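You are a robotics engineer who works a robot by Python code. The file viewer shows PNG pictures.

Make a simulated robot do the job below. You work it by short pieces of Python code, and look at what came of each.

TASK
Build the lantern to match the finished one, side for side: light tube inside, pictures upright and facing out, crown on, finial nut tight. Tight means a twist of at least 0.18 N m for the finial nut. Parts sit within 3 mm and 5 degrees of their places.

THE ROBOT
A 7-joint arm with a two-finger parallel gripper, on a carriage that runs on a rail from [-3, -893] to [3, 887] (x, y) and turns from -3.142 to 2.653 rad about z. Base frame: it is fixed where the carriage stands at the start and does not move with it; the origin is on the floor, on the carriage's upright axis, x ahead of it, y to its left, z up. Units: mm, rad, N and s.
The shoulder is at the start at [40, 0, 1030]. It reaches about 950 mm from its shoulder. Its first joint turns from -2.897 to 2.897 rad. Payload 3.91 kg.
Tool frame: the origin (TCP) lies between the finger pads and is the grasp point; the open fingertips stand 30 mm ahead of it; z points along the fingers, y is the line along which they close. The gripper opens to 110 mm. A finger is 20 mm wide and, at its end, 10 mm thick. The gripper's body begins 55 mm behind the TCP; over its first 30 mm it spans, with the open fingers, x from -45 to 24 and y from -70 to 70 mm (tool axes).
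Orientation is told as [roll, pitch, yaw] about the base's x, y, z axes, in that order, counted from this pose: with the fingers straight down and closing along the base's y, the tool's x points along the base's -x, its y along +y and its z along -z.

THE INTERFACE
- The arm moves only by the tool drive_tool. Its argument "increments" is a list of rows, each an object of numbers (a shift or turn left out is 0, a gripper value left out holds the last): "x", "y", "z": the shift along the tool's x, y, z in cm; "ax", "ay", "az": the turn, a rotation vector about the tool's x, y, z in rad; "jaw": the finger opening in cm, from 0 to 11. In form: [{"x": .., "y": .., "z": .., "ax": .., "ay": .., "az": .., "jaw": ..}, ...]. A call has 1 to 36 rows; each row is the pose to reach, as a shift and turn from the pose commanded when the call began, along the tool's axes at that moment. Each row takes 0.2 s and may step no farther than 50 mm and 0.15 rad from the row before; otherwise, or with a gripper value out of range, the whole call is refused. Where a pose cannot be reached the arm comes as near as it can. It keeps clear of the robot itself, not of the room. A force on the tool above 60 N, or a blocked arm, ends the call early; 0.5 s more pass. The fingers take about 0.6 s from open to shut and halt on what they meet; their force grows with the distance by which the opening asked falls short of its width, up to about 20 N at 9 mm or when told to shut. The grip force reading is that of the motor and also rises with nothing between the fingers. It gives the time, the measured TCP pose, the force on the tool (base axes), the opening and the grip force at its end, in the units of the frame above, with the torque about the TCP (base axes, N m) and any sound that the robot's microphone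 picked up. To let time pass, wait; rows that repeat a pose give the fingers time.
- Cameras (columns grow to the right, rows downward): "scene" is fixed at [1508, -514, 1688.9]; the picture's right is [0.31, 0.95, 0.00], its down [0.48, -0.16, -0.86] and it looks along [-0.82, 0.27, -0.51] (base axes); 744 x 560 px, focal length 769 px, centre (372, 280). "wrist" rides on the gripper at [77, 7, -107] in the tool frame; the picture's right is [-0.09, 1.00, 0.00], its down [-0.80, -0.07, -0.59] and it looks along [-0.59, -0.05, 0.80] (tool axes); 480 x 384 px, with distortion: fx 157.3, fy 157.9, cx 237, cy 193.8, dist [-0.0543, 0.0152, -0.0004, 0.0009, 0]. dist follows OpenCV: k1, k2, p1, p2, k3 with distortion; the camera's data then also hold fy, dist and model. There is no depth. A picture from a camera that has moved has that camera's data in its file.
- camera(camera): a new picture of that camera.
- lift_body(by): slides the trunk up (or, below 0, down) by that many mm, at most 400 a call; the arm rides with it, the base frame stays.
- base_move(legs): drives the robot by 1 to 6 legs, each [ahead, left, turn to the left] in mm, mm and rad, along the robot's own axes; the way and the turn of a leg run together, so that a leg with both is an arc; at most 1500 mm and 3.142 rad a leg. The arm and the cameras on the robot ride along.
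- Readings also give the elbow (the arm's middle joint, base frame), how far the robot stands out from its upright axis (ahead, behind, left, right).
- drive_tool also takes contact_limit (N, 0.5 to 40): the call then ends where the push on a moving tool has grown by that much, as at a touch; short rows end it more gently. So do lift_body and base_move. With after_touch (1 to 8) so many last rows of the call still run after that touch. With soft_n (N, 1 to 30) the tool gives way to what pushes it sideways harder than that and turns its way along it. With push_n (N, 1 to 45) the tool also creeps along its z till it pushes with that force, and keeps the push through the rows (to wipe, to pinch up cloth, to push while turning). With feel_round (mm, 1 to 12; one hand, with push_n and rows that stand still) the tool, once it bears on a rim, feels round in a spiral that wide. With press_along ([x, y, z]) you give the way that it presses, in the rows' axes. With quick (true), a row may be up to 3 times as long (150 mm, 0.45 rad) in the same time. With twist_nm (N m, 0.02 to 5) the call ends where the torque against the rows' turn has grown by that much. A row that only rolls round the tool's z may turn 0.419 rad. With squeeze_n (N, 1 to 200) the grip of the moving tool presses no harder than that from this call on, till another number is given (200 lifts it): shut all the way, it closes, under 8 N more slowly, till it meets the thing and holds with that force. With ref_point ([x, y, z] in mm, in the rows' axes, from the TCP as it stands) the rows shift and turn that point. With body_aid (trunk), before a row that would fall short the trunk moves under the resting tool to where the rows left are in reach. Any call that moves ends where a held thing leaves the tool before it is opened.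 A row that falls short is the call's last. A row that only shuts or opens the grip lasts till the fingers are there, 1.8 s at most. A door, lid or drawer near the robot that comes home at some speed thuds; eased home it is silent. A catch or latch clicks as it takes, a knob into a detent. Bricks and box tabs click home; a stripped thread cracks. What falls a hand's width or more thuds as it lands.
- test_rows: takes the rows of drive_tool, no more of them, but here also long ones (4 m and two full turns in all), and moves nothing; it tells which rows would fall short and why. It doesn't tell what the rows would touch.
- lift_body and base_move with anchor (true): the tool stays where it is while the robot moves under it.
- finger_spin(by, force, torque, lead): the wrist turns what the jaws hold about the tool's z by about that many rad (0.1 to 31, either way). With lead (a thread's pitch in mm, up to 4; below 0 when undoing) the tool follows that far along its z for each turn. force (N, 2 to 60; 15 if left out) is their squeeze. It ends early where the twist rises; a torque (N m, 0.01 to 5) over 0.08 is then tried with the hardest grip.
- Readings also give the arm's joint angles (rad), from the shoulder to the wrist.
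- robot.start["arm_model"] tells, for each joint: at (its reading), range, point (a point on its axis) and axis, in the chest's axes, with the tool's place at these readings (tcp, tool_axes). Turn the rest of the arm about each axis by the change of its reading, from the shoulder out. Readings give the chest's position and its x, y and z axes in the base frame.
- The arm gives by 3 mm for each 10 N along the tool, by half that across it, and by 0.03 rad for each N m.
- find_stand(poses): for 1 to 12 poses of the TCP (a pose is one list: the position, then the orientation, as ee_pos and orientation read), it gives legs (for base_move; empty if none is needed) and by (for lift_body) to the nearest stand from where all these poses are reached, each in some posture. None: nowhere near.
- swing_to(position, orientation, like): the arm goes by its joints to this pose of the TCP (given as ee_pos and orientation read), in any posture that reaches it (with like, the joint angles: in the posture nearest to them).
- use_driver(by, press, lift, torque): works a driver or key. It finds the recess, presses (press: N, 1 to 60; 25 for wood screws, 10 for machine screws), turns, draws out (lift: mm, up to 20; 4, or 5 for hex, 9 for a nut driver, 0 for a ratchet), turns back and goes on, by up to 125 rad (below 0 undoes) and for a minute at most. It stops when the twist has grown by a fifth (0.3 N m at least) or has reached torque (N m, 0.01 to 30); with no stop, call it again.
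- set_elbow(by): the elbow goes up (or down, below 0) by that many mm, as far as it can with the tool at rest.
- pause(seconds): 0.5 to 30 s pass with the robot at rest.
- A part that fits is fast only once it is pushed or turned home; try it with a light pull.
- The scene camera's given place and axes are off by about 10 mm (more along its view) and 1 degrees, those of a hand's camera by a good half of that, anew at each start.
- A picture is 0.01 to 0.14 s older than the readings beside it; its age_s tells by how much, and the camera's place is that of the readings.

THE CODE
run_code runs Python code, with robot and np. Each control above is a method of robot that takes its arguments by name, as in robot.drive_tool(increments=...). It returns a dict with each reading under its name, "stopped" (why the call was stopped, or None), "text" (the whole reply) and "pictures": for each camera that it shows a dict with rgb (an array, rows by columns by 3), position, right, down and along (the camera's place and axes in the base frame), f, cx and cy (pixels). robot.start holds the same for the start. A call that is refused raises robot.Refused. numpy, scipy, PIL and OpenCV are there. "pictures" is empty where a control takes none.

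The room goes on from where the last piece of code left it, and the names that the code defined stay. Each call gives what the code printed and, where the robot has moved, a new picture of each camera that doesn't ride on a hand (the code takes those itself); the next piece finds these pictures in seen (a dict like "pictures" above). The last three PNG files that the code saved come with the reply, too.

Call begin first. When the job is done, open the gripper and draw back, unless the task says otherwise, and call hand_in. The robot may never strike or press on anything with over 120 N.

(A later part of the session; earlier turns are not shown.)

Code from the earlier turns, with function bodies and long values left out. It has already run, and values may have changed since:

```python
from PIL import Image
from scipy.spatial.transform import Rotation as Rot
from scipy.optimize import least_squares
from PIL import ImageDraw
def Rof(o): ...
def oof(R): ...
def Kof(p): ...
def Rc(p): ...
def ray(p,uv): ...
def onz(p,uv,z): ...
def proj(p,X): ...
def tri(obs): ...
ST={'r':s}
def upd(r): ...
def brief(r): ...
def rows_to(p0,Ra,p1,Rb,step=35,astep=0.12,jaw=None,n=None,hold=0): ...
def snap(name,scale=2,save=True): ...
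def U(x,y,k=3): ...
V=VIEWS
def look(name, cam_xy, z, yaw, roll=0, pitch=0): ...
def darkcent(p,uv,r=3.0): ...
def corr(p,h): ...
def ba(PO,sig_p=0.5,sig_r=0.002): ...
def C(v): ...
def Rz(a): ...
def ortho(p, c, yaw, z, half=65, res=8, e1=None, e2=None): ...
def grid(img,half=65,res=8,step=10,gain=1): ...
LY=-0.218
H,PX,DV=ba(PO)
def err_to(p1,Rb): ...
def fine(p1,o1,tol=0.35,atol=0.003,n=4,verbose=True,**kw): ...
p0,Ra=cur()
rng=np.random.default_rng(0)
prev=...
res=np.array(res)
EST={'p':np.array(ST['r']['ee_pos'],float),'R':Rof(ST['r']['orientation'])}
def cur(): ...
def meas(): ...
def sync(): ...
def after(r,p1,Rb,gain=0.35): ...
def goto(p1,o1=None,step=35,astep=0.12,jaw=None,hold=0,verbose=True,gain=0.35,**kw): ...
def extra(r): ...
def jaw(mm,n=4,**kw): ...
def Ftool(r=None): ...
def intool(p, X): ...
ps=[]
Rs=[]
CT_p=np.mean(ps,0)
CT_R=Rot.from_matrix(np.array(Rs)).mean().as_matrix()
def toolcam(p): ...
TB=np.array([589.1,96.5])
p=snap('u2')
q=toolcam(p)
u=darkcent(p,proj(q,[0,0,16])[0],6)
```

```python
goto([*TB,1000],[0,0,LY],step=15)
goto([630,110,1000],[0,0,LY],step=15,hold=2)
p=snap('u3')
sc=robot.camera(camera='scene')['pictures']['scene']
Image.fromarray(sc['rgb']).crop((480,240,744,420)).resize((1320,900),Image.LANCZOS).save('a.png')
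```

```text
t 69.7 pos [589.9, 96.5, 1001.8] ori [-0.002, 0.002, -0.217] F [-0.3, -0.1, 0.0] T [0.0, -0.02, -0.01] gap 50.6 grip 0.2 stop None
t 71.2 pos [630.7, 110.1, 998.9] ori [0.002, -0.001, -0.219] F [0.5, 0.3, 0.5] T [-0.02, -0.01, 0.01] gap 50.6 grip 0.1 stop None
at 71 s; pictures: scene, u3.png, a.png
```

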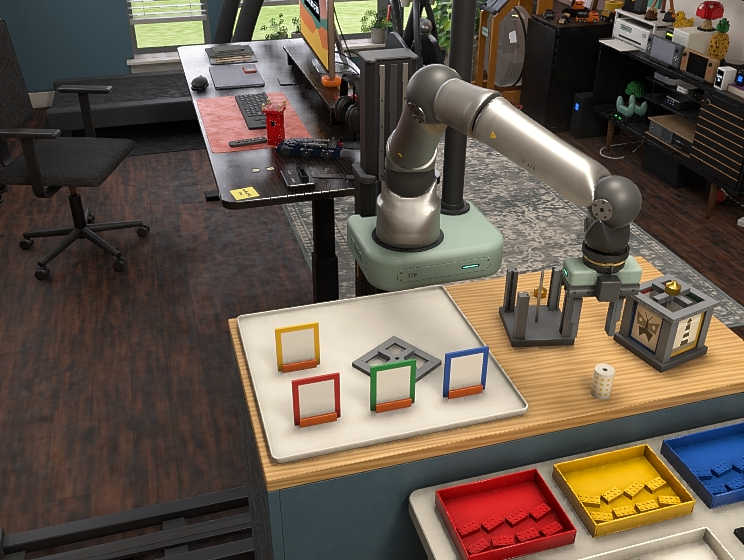

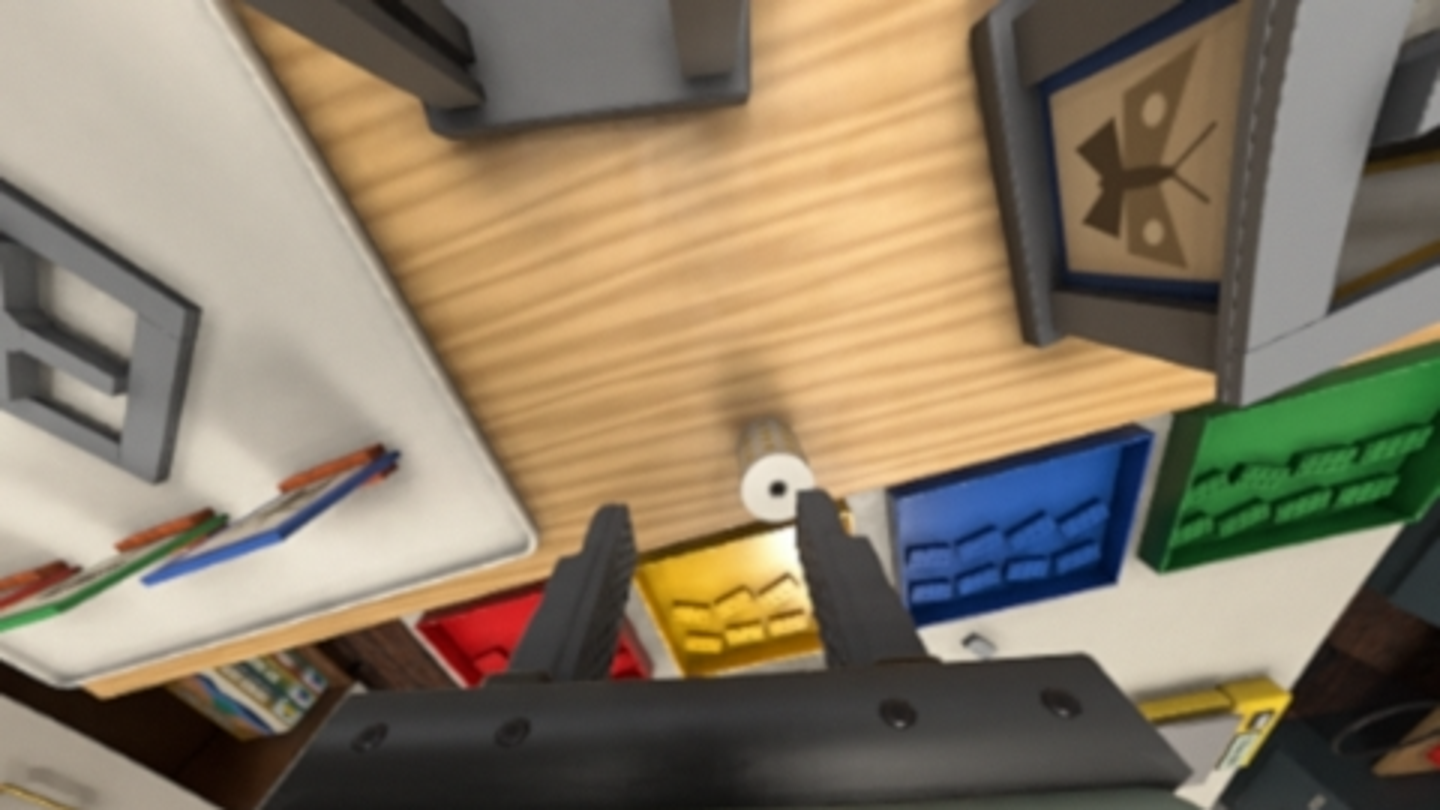

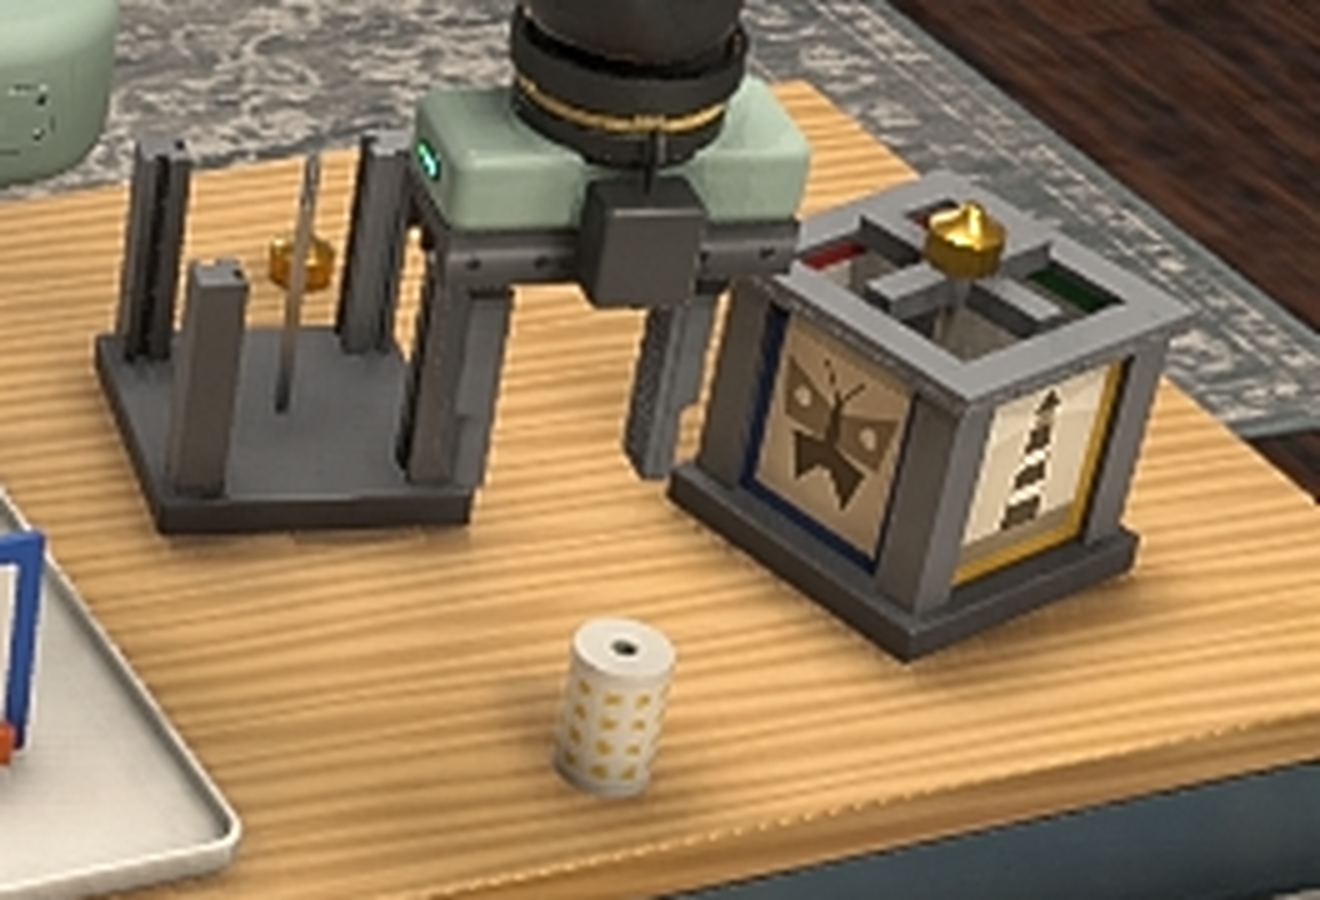

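```python
def wcam(p):
    # camera pose from filtered tool pose averaged with the picture's own
    q=corr(p,H); e,R=p.get('est',(None,None))
    if e is None: return q
    pos=0.65*(e+R@CT_p)+0.35*q['position']
    Rm=Rot.from_matrix(np.array([R@CT_R,Rc(q)])).mean().as_matrix()
    q['position']=pos;q['right'],q['down'],q['along']=Rm.T;return q
_snap=snap
def snap(name,save=True):
    p=_snap(name,save=save);p['est']=cur();return p
V['u3']['est']=cur()
p=V['u3'];u=darkcent(p,U(777,488),4.5);T=onz(wcam(p),u,908);print(u,T)
TB=T[:2]
goto([*TB,1000],[0,0,LY],step=15,jaw=56,hold=1)
goto([*TB,960],[0,0,LY],step=8,hold=1)
p=snap('u4');u=darkcent(p,proj(wcam(p),[*TB,908])[0],5.5);print(u,onz(wcam(p),u,908))
```

```text
[258.824 162.526] [655.342 132.973 908.   ]
t 72.3 pos [653.3, 131.6, 1001.2] ori [0.002, -0.001, -0.219] F [0.4, 0.8, -0.5] T [0.01, 0.01, 0.0] gap 56.7 grip 0.0 stop None
t 73.8 pos [655.0, 132.2, 961.2] ori [0.002, -0.001, -0.219] F [-0.2, 0.7, -0.1] T [0.04, 0.0, 0.02] gap 56.7 grip 0.1 stop None
[236.026 163.718] [654.906 132.336 908.   ]
at 74 s; pictures: scene, u4.png
```

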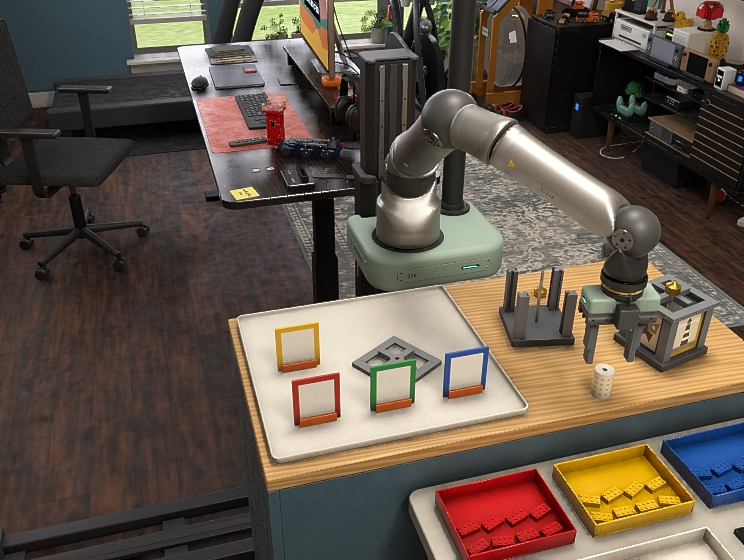

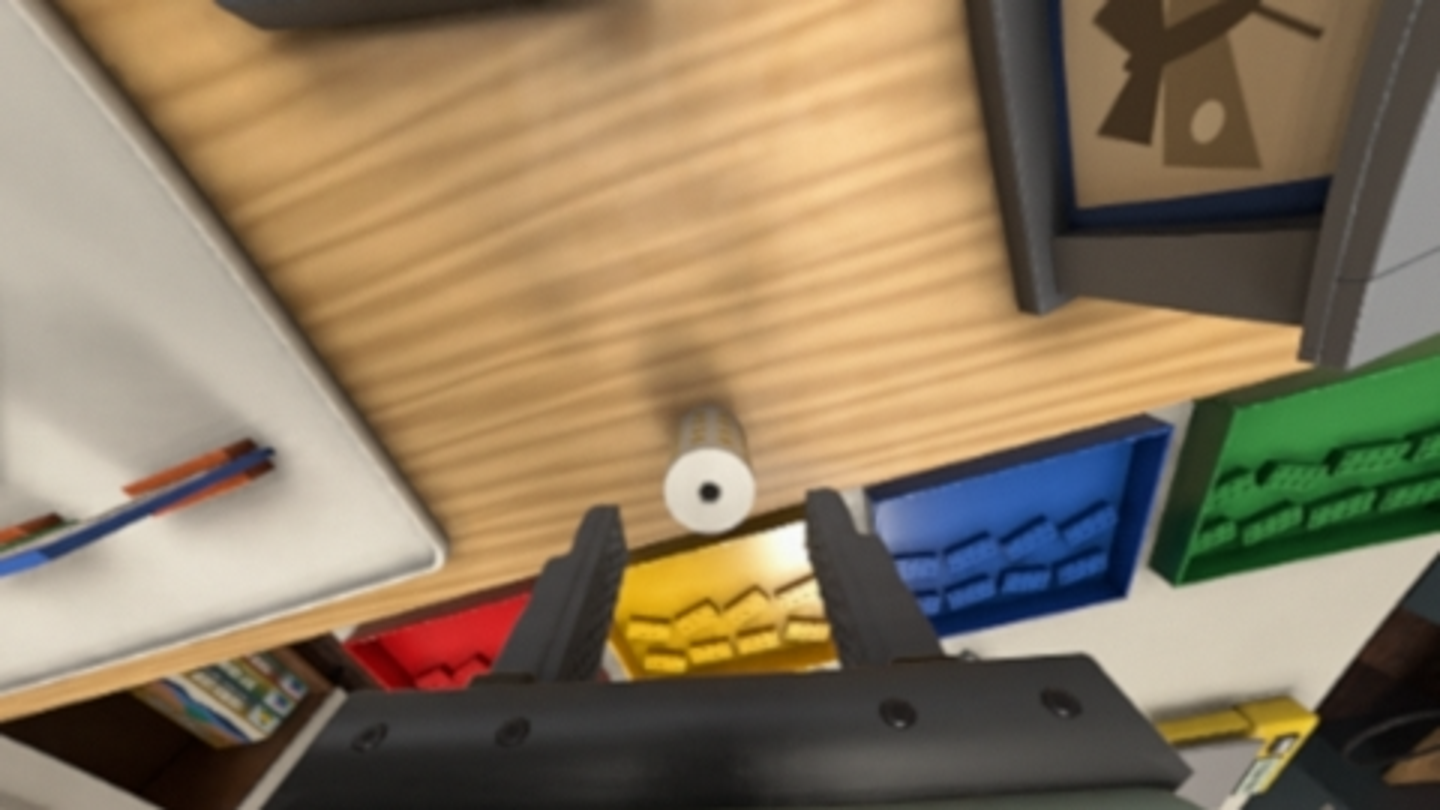

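```python
TB=np.array([655.0,132.5])
goto([*TB,924],[0,0,LY],step=6,contact_limit=4,hold=1)
p=snap('u5');q=toolcam(p)
u=darkcent(p,proj(q,[0,0,16])[0],6);print(u,onz(q,u,16))
```

```text
t 75.8 pos [656.0, 134.0, 921.9] ori [0.002, -0.001, -0.217] F [0.2, 0.2, -0.1] T [-0.03, 0.0, 0.04] gap 56.7 grip 0.1 stop None
[235.746 181.87 ] [ 0.129 -1.076 16.   ]
at 76 s; pictures: scene, u5.png
```

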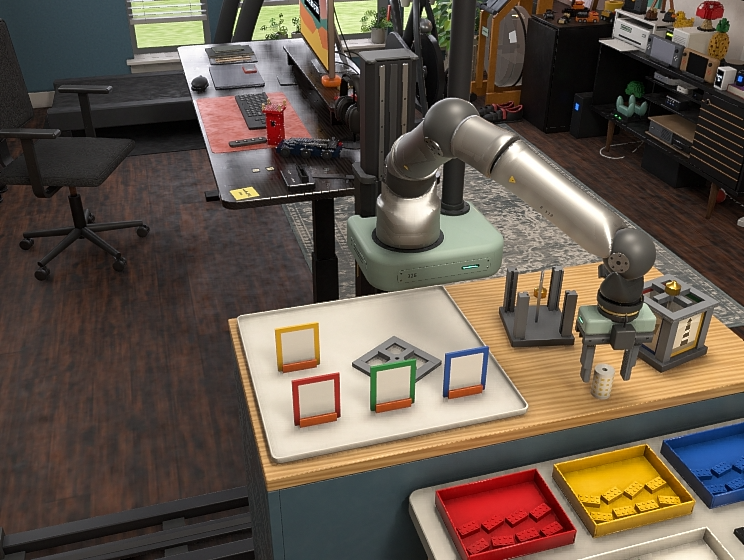

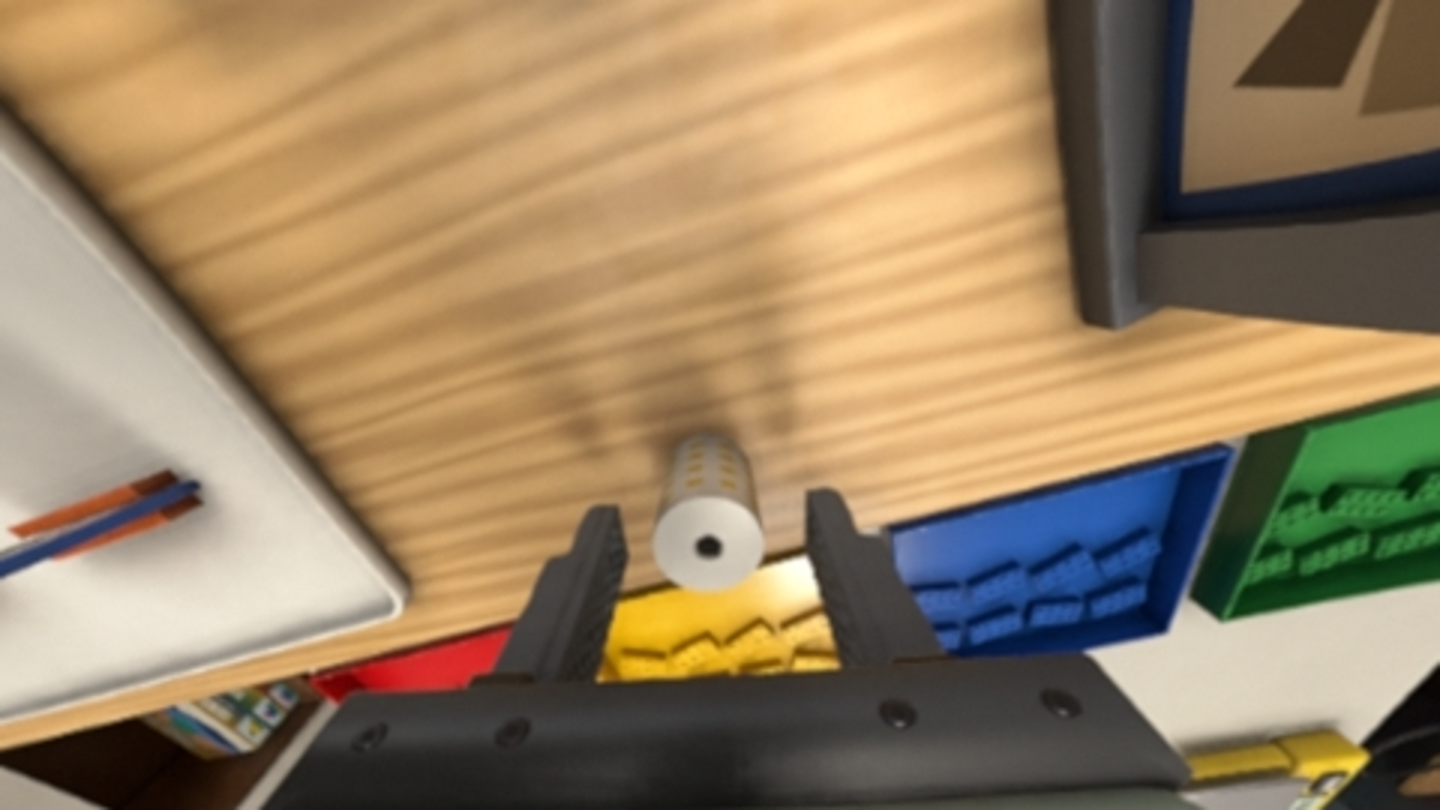

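```python
goto([TB[0],TB[1]-0.5,925.5],[0,0,LY],hold=1)
ZG=ST['r']['ee_pos'][2]
jaw(36,2)
jaw(0,5,squeeze_n=18)
goto([*TB,1000],[0,0,LY],step=12)
goto([*TB,1075],[0,0,LY],step=25,hold=1)
p=snap('u6');q=toolcam(p)
u=darkcent(p,proj(q,[0,0,17.5])[0],6);print(u,onz(q,u,17.5))
```

```text
t 76.4 pos [655.5, 133.1, 927.5] ori [0.004, -0.001, -0.219] F [-1.1, -0.5, 0.8] T [0.01, 0.02, -0.01] gap 56.7 grip 0.0 stop None
t 77.2 pos [655.5, 133.1, 927.4] ori [0.002, -0.001, -0.219] F [-0.3, 0.0, -0.8] T [0.05, 0.02, 0.0] gap 35.3 grip 0.0 stop None
t 78.6 pos [655.5, 133.0, 927.3] ori [0.002, -0.001, -0.219] F [-0.1, 1.2, -0.5] T [-0.02, 0.0, -0.02] gap 31.2 grip 17.3 stop None
t 80.4 pos [654.9, 132.5, 1001.6] ori [0.004, -0.001, -0.219] F [-1.0, -0.2, -0.1] T [0.0, -0.04, 0.01] gap 31.2 grip 17.1 stop None
t 81.5 pos [655.3, 134.2, 1074.7] ori [-0.005, -0.004, -0.216] F [0.4, 0.1, 0.4] T [0.0, 0.03, -0.01] gap 31.2 grip 17.4 stop None
[237.348 179.884] [ 1.14   0.431 17.5  ]
at 81 s; pictures: scene, u6.png
```

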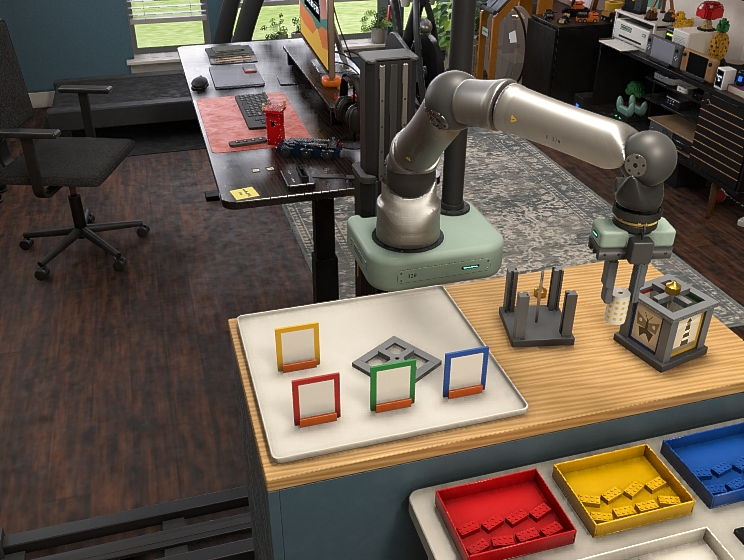

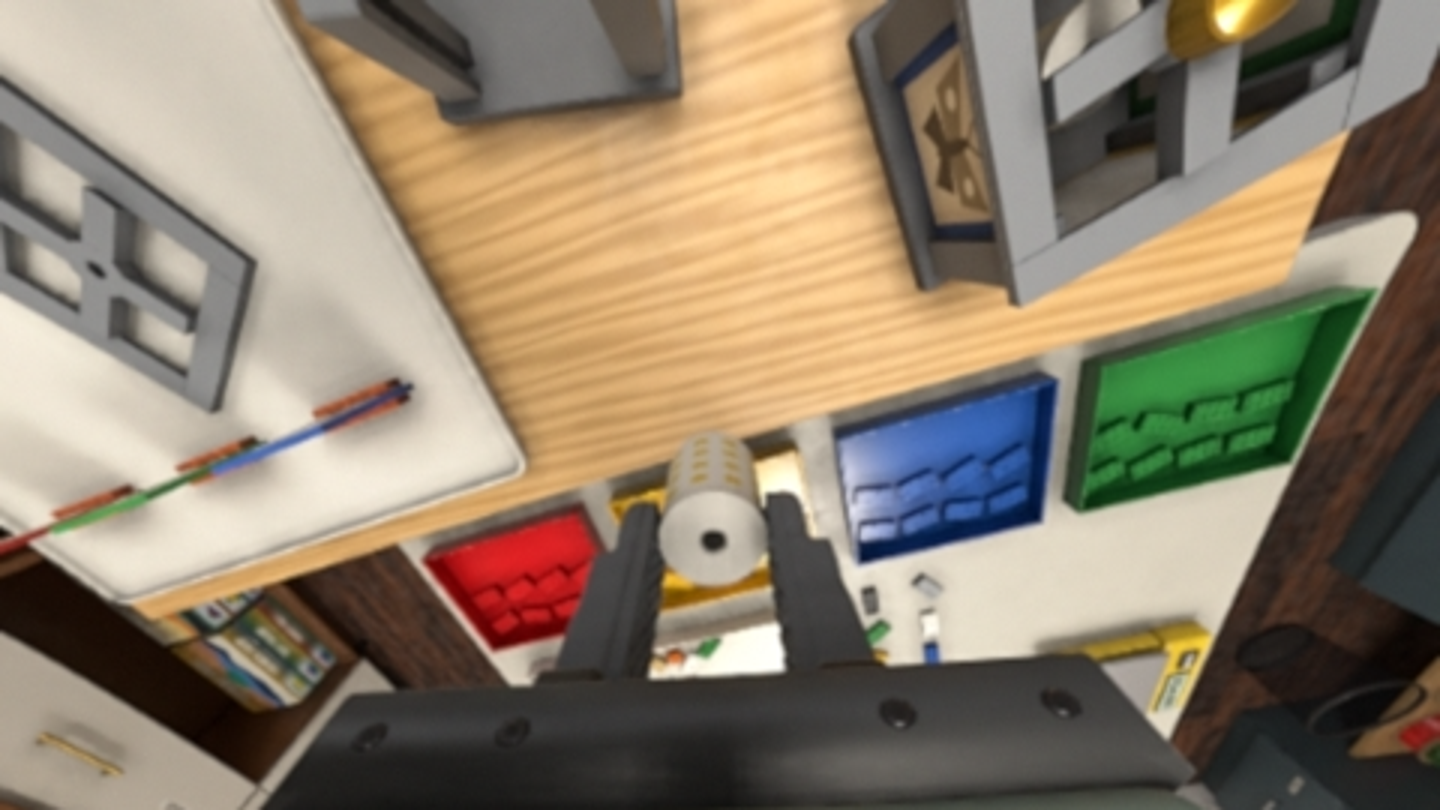

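```python
from scipy.ndimage import map_coordinates
def edgefit(cam,model,x0,prior,iters=4,srch=2.5,mask=None,show=None,scale=4,sig=0.3):
    """model(x)-> list of (A,B) 3D segments"""
    img=cam['rgb'].astype(float)
    x=np.array(x0,float); x0=x.copy()
    segs=model(x); ts=[]
    for i,(A,B) in enumerate(segs):
        L=np.linalg.norm(np.diff(proj(cam,[A,B]),axis=0))
        n=int((L-2.5)//1.2)
        if n>=1:
            for t in (np.linspace(1.5/L,1-1.5/L,n) if n>1 else [0.5]): ts.append((i,t))
    I=np.array([i for i,t in ts]);T=np.array([t for i,t in ts])[:,None]
    def pts(x,dt=0):
        S=np.array(model(x)); return proj(cam,S[I,0]*(1-T-dt)+S[I,1]*(T+dt))
    for it in range(iters):
        P=pts(x); D=pts(x,0.01)-P; D/=np.linalg.norm(D,axis=1)[:,None]; N=np.c_[-D[:,1],D[:,0]]
        sr=srch if it<2 else min(srch,1.25)
        ss=np.arange(-sr-.5,sr+.51,0.125)
        Q=P[:,None,:]+ss[None,:,None]*N[:,None,:]
        prof=np.stack([map_coordinates(img[...,c],[Q[...,1],Q[...,0]],order=3,mode='nearest') for c in range(3)],-1)
        G=np.linalg.norm(prof[:,8:]-prof[:,:-8],axis=-1); sc=ss[4:-4]
        j=G.argmax(1); off=sc[j]; g=G.max(1)
        ok=(j>0)&(j<len(sc)-1)&(g>10)&(P[:,0]>2)&(P[:,0]<477)&(P[:,1]>2)&(P[:,1]<380)
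        if mask is not None: ok&=~mask(P)
        E=P+off[:,None]*N; w=np.minimum(g/40,1)**.5
        def f(x): return np.r_[(((pts(x)-E)*N).sum(1)*w/sig)[ok],(x-x0)/np.array(prior)]
        sol=least_squares(f,x,loss='cauchy',x_scale=np.array(prior)); x=sol.x
    rs=((pts(x)-E)*N).sum(1)[ok]
    if show:
        P=pts(x); lo=np.maximum(P.min(0)-15,0).astype(int); hi=np.minimum(P.max(0)+15,[480,384]).astype(int)
        scale=max(3,min(10,int(1100/max(hi-lo))))
        im=Image.fromarray(cam['rgb']).crop((*lo,*hi)).resize(tuple((hi-lo)*scale),Image.BICUBIC);d=ImageDraw.Draw(im)
        for A,B in model(x):
            L=(proj(cam,np.linspace(A,B,8))-lo+.5)*scale-.5; d.line([tuple(a) for a in L],fill=(0,255,255))
        for e in E[ok]:
            e=(e-lo+.5)*scale-.5; d.ellipse([e[0]-1,e[1]-1,e[0]+1,e[1]+1],fill=(255,0,0))
        im.save(show)
    return x,np.median(np.abs(rs)),int(ok.sum())
def posts(x):
    cx,cy,z,yaw,b=x[:5]; o=51.2+b; i=34.4-b
    R=Rz(yaw); c=np.array([cx,cy,z]); S=[]
    for sx in(-1,1):
        for sy in(-1,1):
            L=[((o,i),(o,o)),((o,o),(i,o)),((i,i),(i,42)),((i,i),(42,i)),((38.3-b,42),(38.3-b,48)),((42,38.3-b),(48,38.3-b))]
            for a,e in L: S.append((c+R@[sx*a[0],sy*a[1],0],c+R@[sx*e[0],sy*e[1],0]))
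    return S
def gmask(P): return P[:,1]>158
for v in('v4','v5','v6','v7','v8','t1','t2','t3','v11'):
    print(v,edgefit(C(v),posts,[453.3,114.2,966,-0.218,0],[3,3,3,0.03,0.5],mask=gmask if v!='t1' else None,show='a.png' if v=='v4' else None))
goto([480,110,1075],[0,0,LY],step=25)
goto([453.5,114.0,1066],[0,0,LY],step=8,hold=1)
p=snap('u7')
print(edgefit(wcam(p),posts,[453.3,114.2,966,-0.218,0],[3,3,3,0.03,0.5],mask=gmask,show='b.png'))
```

```text
v4 (array([453.212, 114.066, 967.857,  -0.22 ,   0.454]), 0.12742610151890826, 121)
v5 (array([453.507, 114.187, 967.587,  -0.223,   0.383]), 0.12478467595983289, 121)
v6 (array([453.751, 114.504, 968.196,  -0.224,   0.492]), 0.13629740579980232, 136)
v7 (array([453.226, 114.553, 969.056,  -0.22 ,   0.395]), 0.1469368430348374, 87)
v8 (array([453.087, 114.329, 967.13 ,  -0.222,   0.326]), 0.1311580726149982, 42)
t1 (array([453.274, 113.869, 967.225,  -0.223,   0.505]), 0.12603803026839255, 77)
t2 (array([453.043, 114.116, 967.22 ,  -0.221,   0.442]), 0.14136518229549142, 57)
t3 (array([453.835, 114.589, 967.118,  -0.223,   0.29 ]), 0.12636173184142496, 56)
v11 (array([453.511, 114.85 , 966.57 ,  -0.226,   0.453]), 0.1248775946944186, 149)
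t 83.5 pos [480.2, 109.4, 1074.3] ori [-0.003, 0.004, -0.219] F [0.2, 0.2, -0.9] T [-0.01, 0.01, 0.03] gap 31.2 grip 17.4 stop None
t 84.6 pos [452.9, 115.7, 1066.3] ori [-0.003, 0.002, -0.219] F [0.3, -1.0, 0.5] T [0.05, 0.01, 0.0] gap 31.2 grip 16.8 stop None
(array([452.826, 113.851, 968.598,  -0.223,   0.298]), 0.12904665733402212, 56)
at 85 s; pictures: scene, a.png, u7.png, b.png
```

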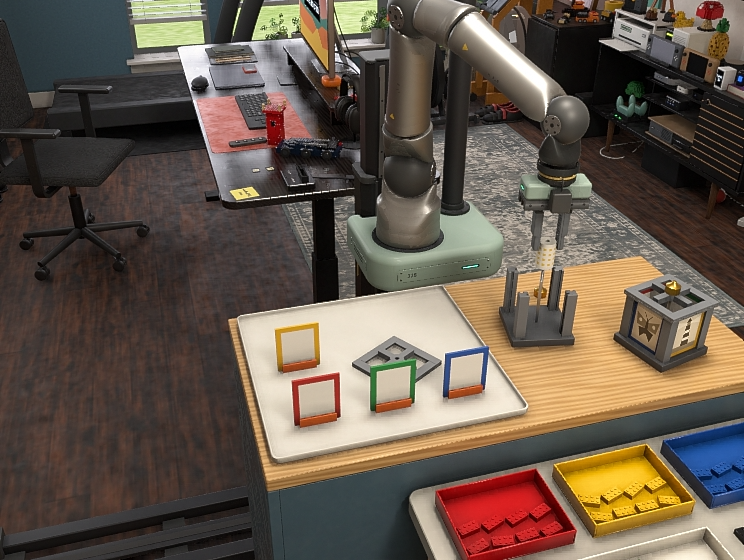

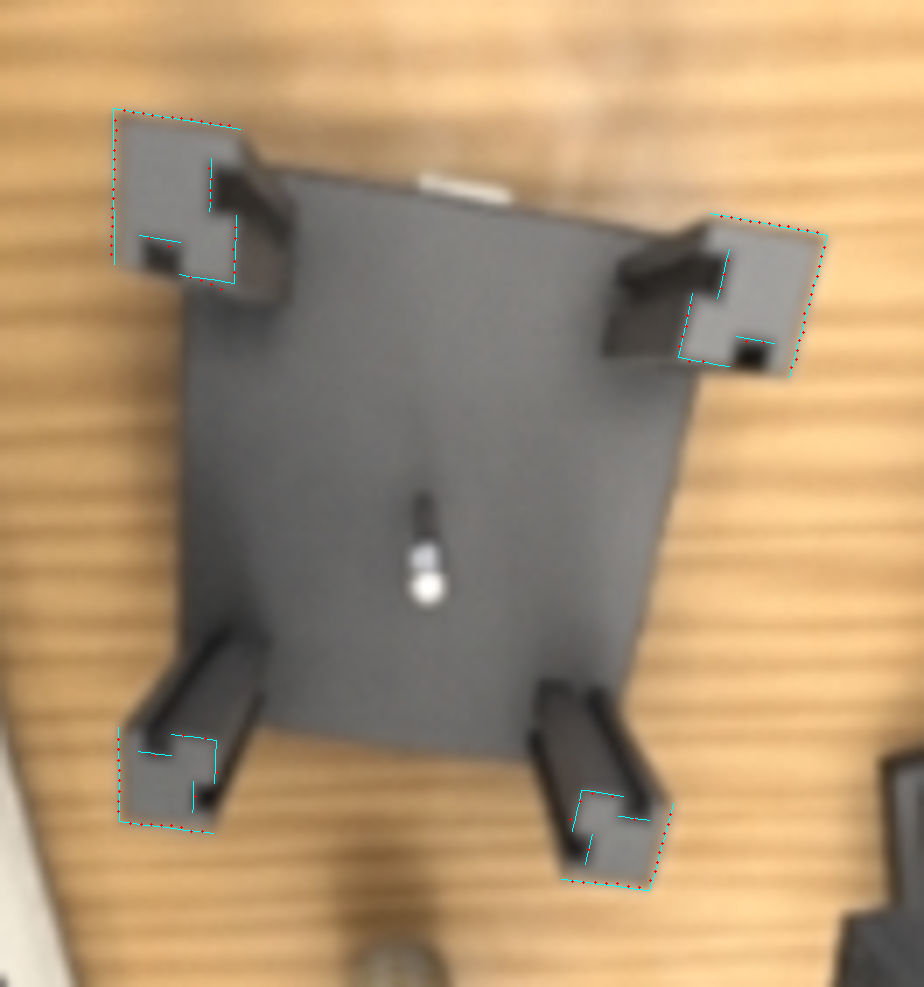

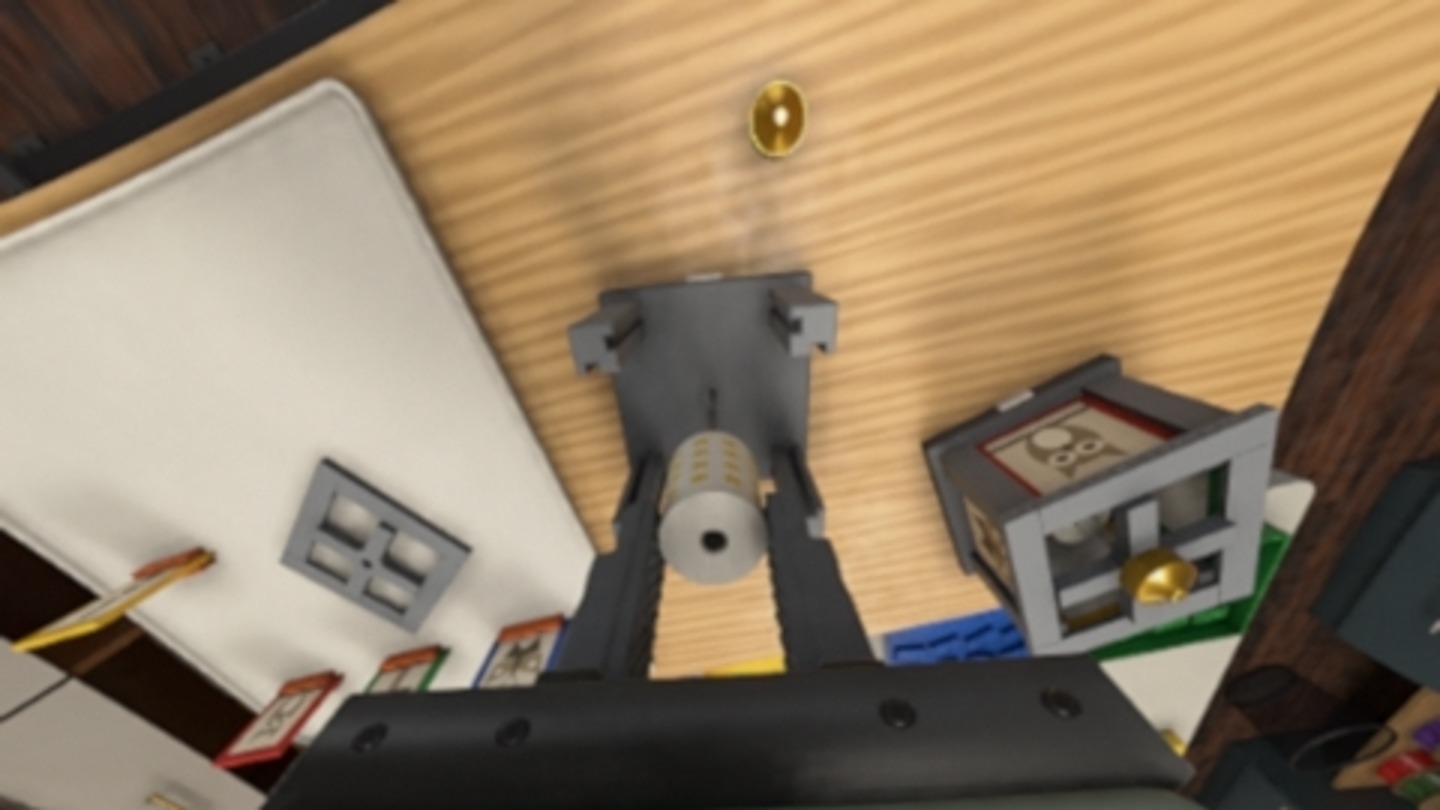

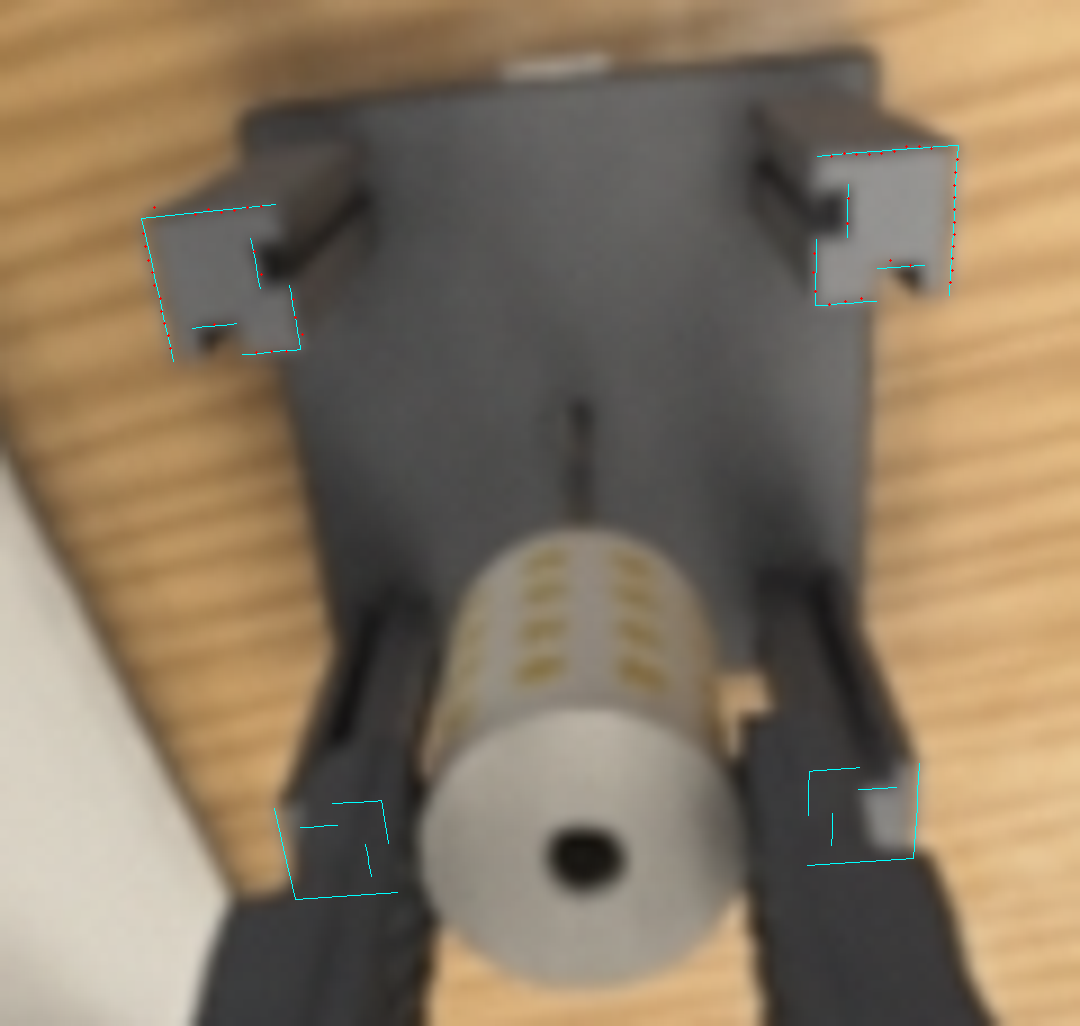

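```python
LC=np.array([453.4,114.3]);LY=-0.222
goto([453.9,114.0,1061],[0,0,LY],hold=1)
r=goto([453.9,114.0,1040],[0,0,LY],step=1.5,contact_limit=3)
p=snap('u8')
```

```text
t 85.3 pos [453.4, 114.1, 1060.7] ori [-0.003, 0.002, -0.219] F [1.2, -0.5, -0.4] T [0.0, -0.01, -0.02] gap 31.2 grip 17.0 stop None
t 88.6 pos [454.7, 111.8, 1039.8] ori [0.006, 0.001, -0.218] F [-0.3, 0.1, -1.0] T [0.0, 0.0, 0.02] gap 31.2 grip 16.9 stop None
at 89 s; pictures: scene, u8.png
```

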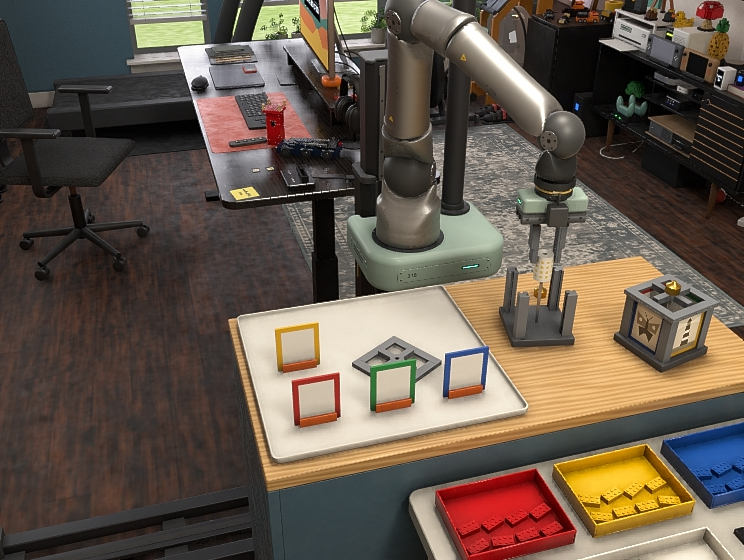

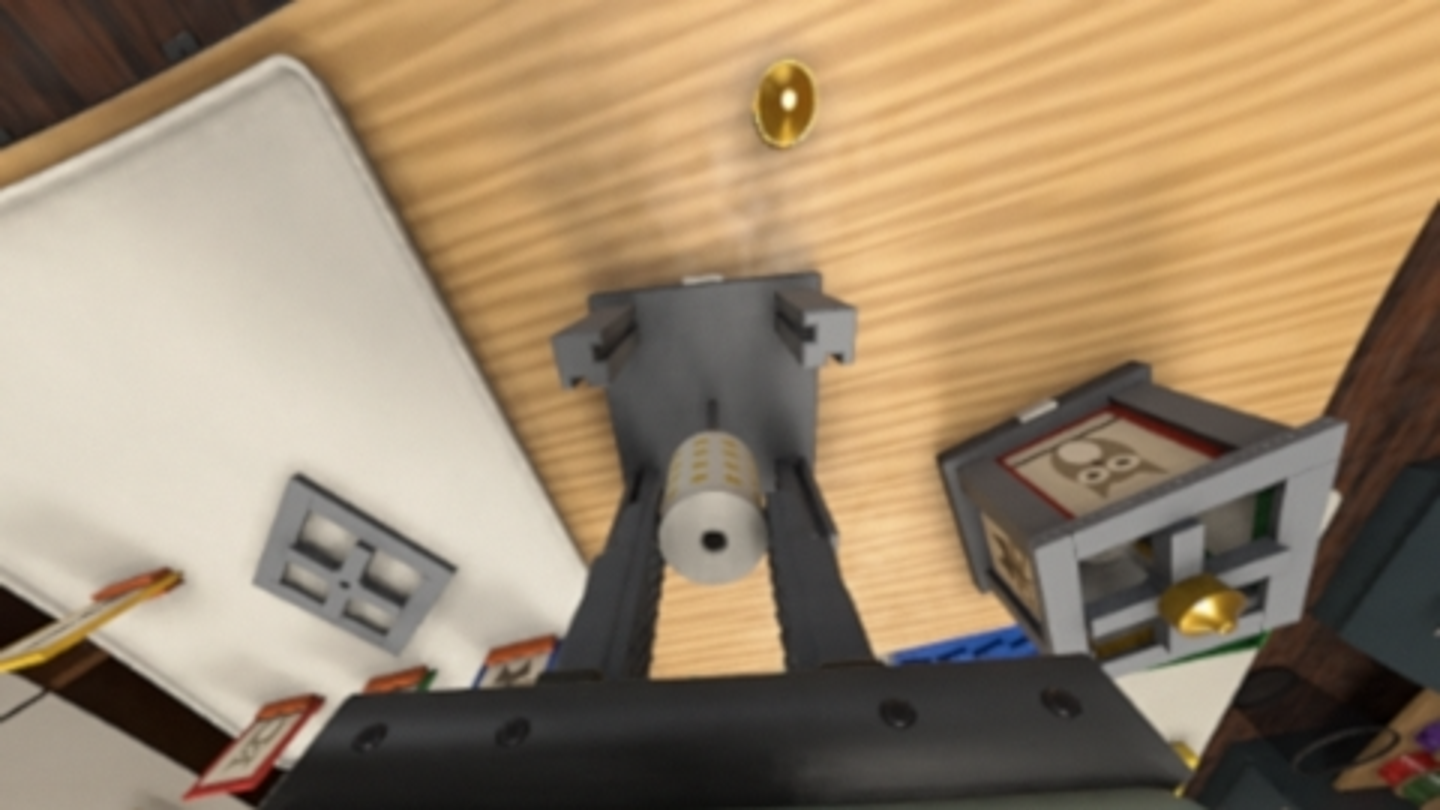

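```python
r=goto([453.9,114.0,985],[0,0,LY],step=4,contact_limit=4)
p=snap('u9')
if not r['stopped']:
    r=goto([453.9,114.0,948],[0,0,LY],step=4,contact_limit=4)
if not r['stopped']:
    r=goto([453.9,114.0,934],[0,0,LY],step=1,contact_limit=3)
p=snap('u10')
```

```text
t 91.8 pos [454.6, 112.8, 986.2] ori [0.004, 0.001, -0.218] F [-0.5, -0.7, -0.8] T [0.01, -0.01, 0.05] gap 31.2 grip 17.4 stop None
t 94.2 pos [453.6, 114.2, 948.0] ori [-0.001, 0.0, -0.227] F [0.1, 0.3, -0.5] T [-0.01, -0.03, -0.02] gap 31.2 grip 17.2 stop None
t 95.9 pos [453.7, 113.5, 943.3] ori [-0.001, 0.0, -0.225] F [0.5, -0.3, 0.2] T [-0.01, 0.01, 0.01] gap 31.2 grip 17.3 stop stopped in row 6: the force on the tool changed by as much as was asked; the commanded pose now lies on the row's line, as far along as the tool got
at 96 s; pictures: scene, u9.png, u10.png
```

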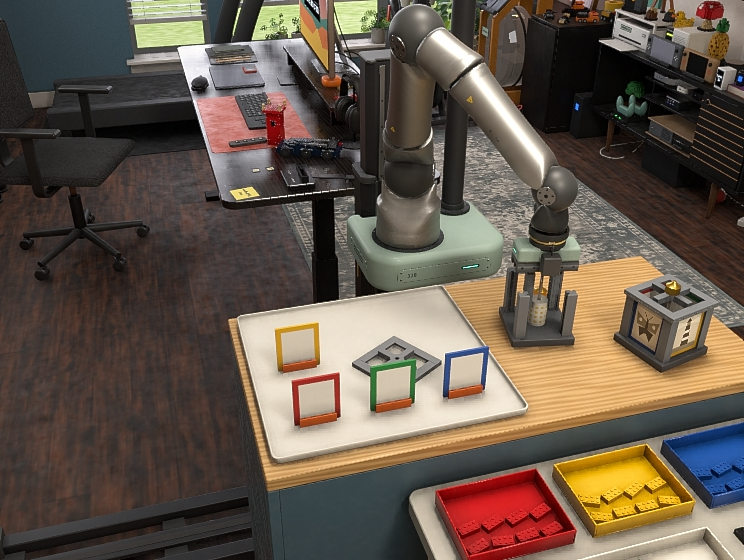

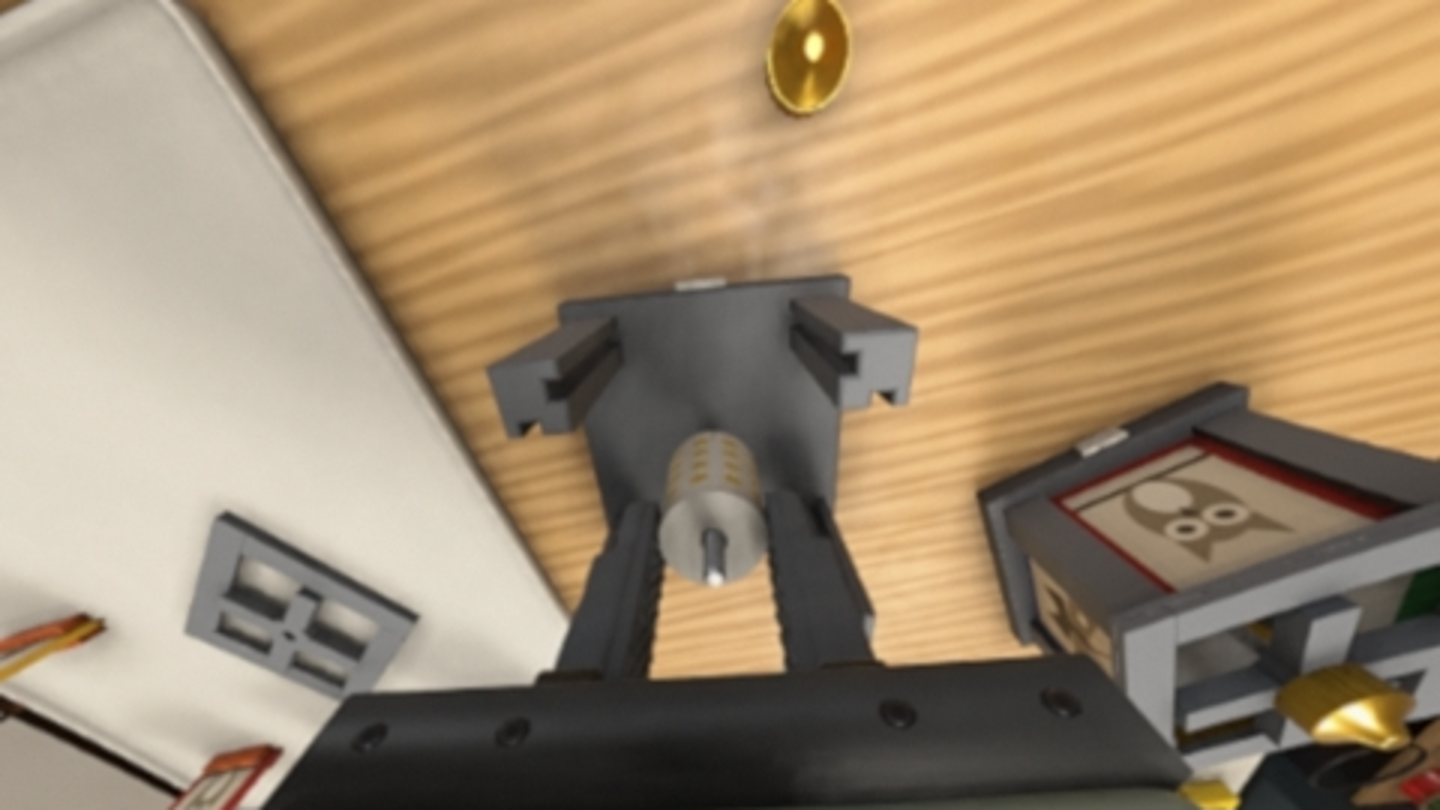

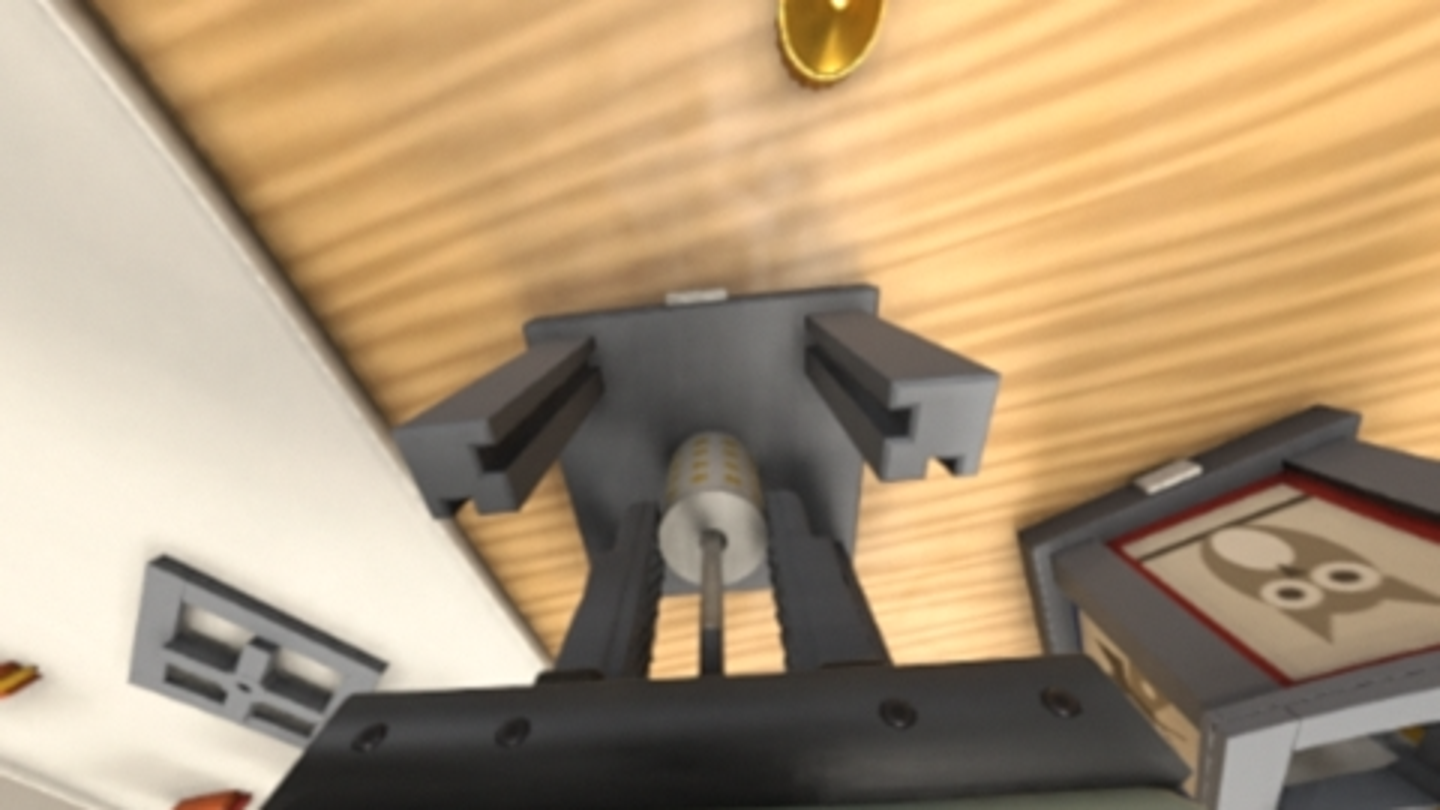

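```python
jaw(44,3)
goto([453.7,114.0,1000],[0,0,LY],step=10,contact_limit=5)
goto([453.7,114.0,1075],[0,0,LY],step=25)
goto([490,110,1075],[0,0,LY],jaw=60,hold=1)
p=snap('u11')
def posts(x):
    cx,cy,z,yaw,b=x[:5]; o=51.9+b; i=34.1-b
    R=Rz(yaw); c=np.array([cx,cy,z]); S=[]
    for sx in(-1,1):
        for sy in(-1,1):
            L=[((o,i),(o,o)),((o,o),(i,o)),((i,i),(i,42)),((i,i),(42,i)),((38.3-b,42),(38.3-b,48)),((42,38.3-b),(48,38.3-b))]
            for a,e in L: S.append((c+R@[sx*a[0],sy*a[1],0],c+R@[sx*e[0],sy*e[1],0]))
    return S
print(edgefit(wcam(p),posts,[453.3,114.2,966,-0.222,0],[3,3,3,0.03,0.5],mask=gmask))
# panel corner triangulation (top front corners, bottom)
PP={
'Y0':dict(v13=(641,543),v14=(557,101),v1=(537,482),v12=(168,322)),
'R0':dict(v14=(642,552),v1=(586,635),v15=(240,580),v3=(117,647)),
'R1':dict(v14=(810,542),v1=(671,631),v15=(375,570)),
'G0':dict(v12=(587,606),v1=(728,627),v4=(180,632)),
'G1':dict(v12=(725,596),v1=(814,622),v14=(1096,522),v15=(631,550)),
'B0':dict(v15=(742,541),v14=(1212,516),v2=(586,621),v12=(825,592)),
'B1':dict(v14=(1396,502),v2=(673,618),v11=(120,542)),
'Y1':dict(v13=(810,531),v14=(830,85),v12=(358,310)),
}
for k,d in PP.items(): print(k,tri([(C(v),U(*u)) for v,u in d.items()]))
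```

```text
t 96.6 pos [453.7, 113.5, 943.2] ori [-0.001, 0.0, -0.225] F [-0.2, 0.0, 0.0] T [0.01, -0.02, 0.01] gap 44.2 grip 0.0 stop None
t 99.3 pos [453.5, 114.1, 1002.9] ori [-0.001, 0.0, -0.227] F [-0.9, -0.9, -0.3] T [0.02, 0.02, 0.03] gap 44.2 grip 0.0 stop None
t 100.4 pos [455.3, 114.0, 1076.5] ori [-0.002, -0.002, -0.217] F [0.1, -0.2, -0.6] T [0.03, 0.02, -0.03] gap 44.2 grip 0.2 stop None
t 101.3 pos [489.8, 110.0, 1074.8] ori [-0.002, -0.002, -0.219] F [-0.4, 0.0, 0.0] T [0.02, 0.03, 0.03] gap 60.1 grip 0.0 stop None
(array([453.45 , 114.355, 967.202,  -0.222,   0.049]), 0.12537829628263916, 111)
Y0 (array([ 447.781, -374.505,  954.471]), [array([ 1.5, -0.8]), array([0.4, 0.2]), array([-1.1, -0.2]), array([0.4, 1.4])])
R0 (array([ 593.588, -375.471,  952.409]), [array([ 0.8, -0.1]), array([-0.5,  1. ]), array([-0.3, -0.6]), array([ 0.5, -0.5])])
R1 (array([ 594.153, -301.524,  952.08 ]), [array([ 0.5, -0.5]), array([-0.5,  0.7]), array([ 0.7, -0.8])])
G0 (array([ 593.565, -251.303,  951.281]), [array([-0.1, -0.1]), array([0. , 0.5]), array([ 0.1, -0.6])])
G1 (array([ 594.543, -177.789,  950.883]), [array([0.3, 0.6]), array([0.4, 0.5]), array([-0.9, -0.5]), array([-0.5, -1.1])])
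B0 (array([ 596.698, -125.021,  949.244]), [array([ 0.8, -0.3]), array([-1.3, -0.4]), array([-0.6,  0.3]), array([0.8, 0.2])])
B1 (array([595.844, -50.104, 951.89 ]), [array([1.5, 0.1]), array([-0.6, -0.1]), array([1.2, 0. ])])
Y1 (array([ 450.304, -301.64 ,  952.364]), [array([0.2, 0.2]), array([-0.6, -0.8]), array([0.4, 0.3])])
at 101 s; pictures: scene, u11.png
```

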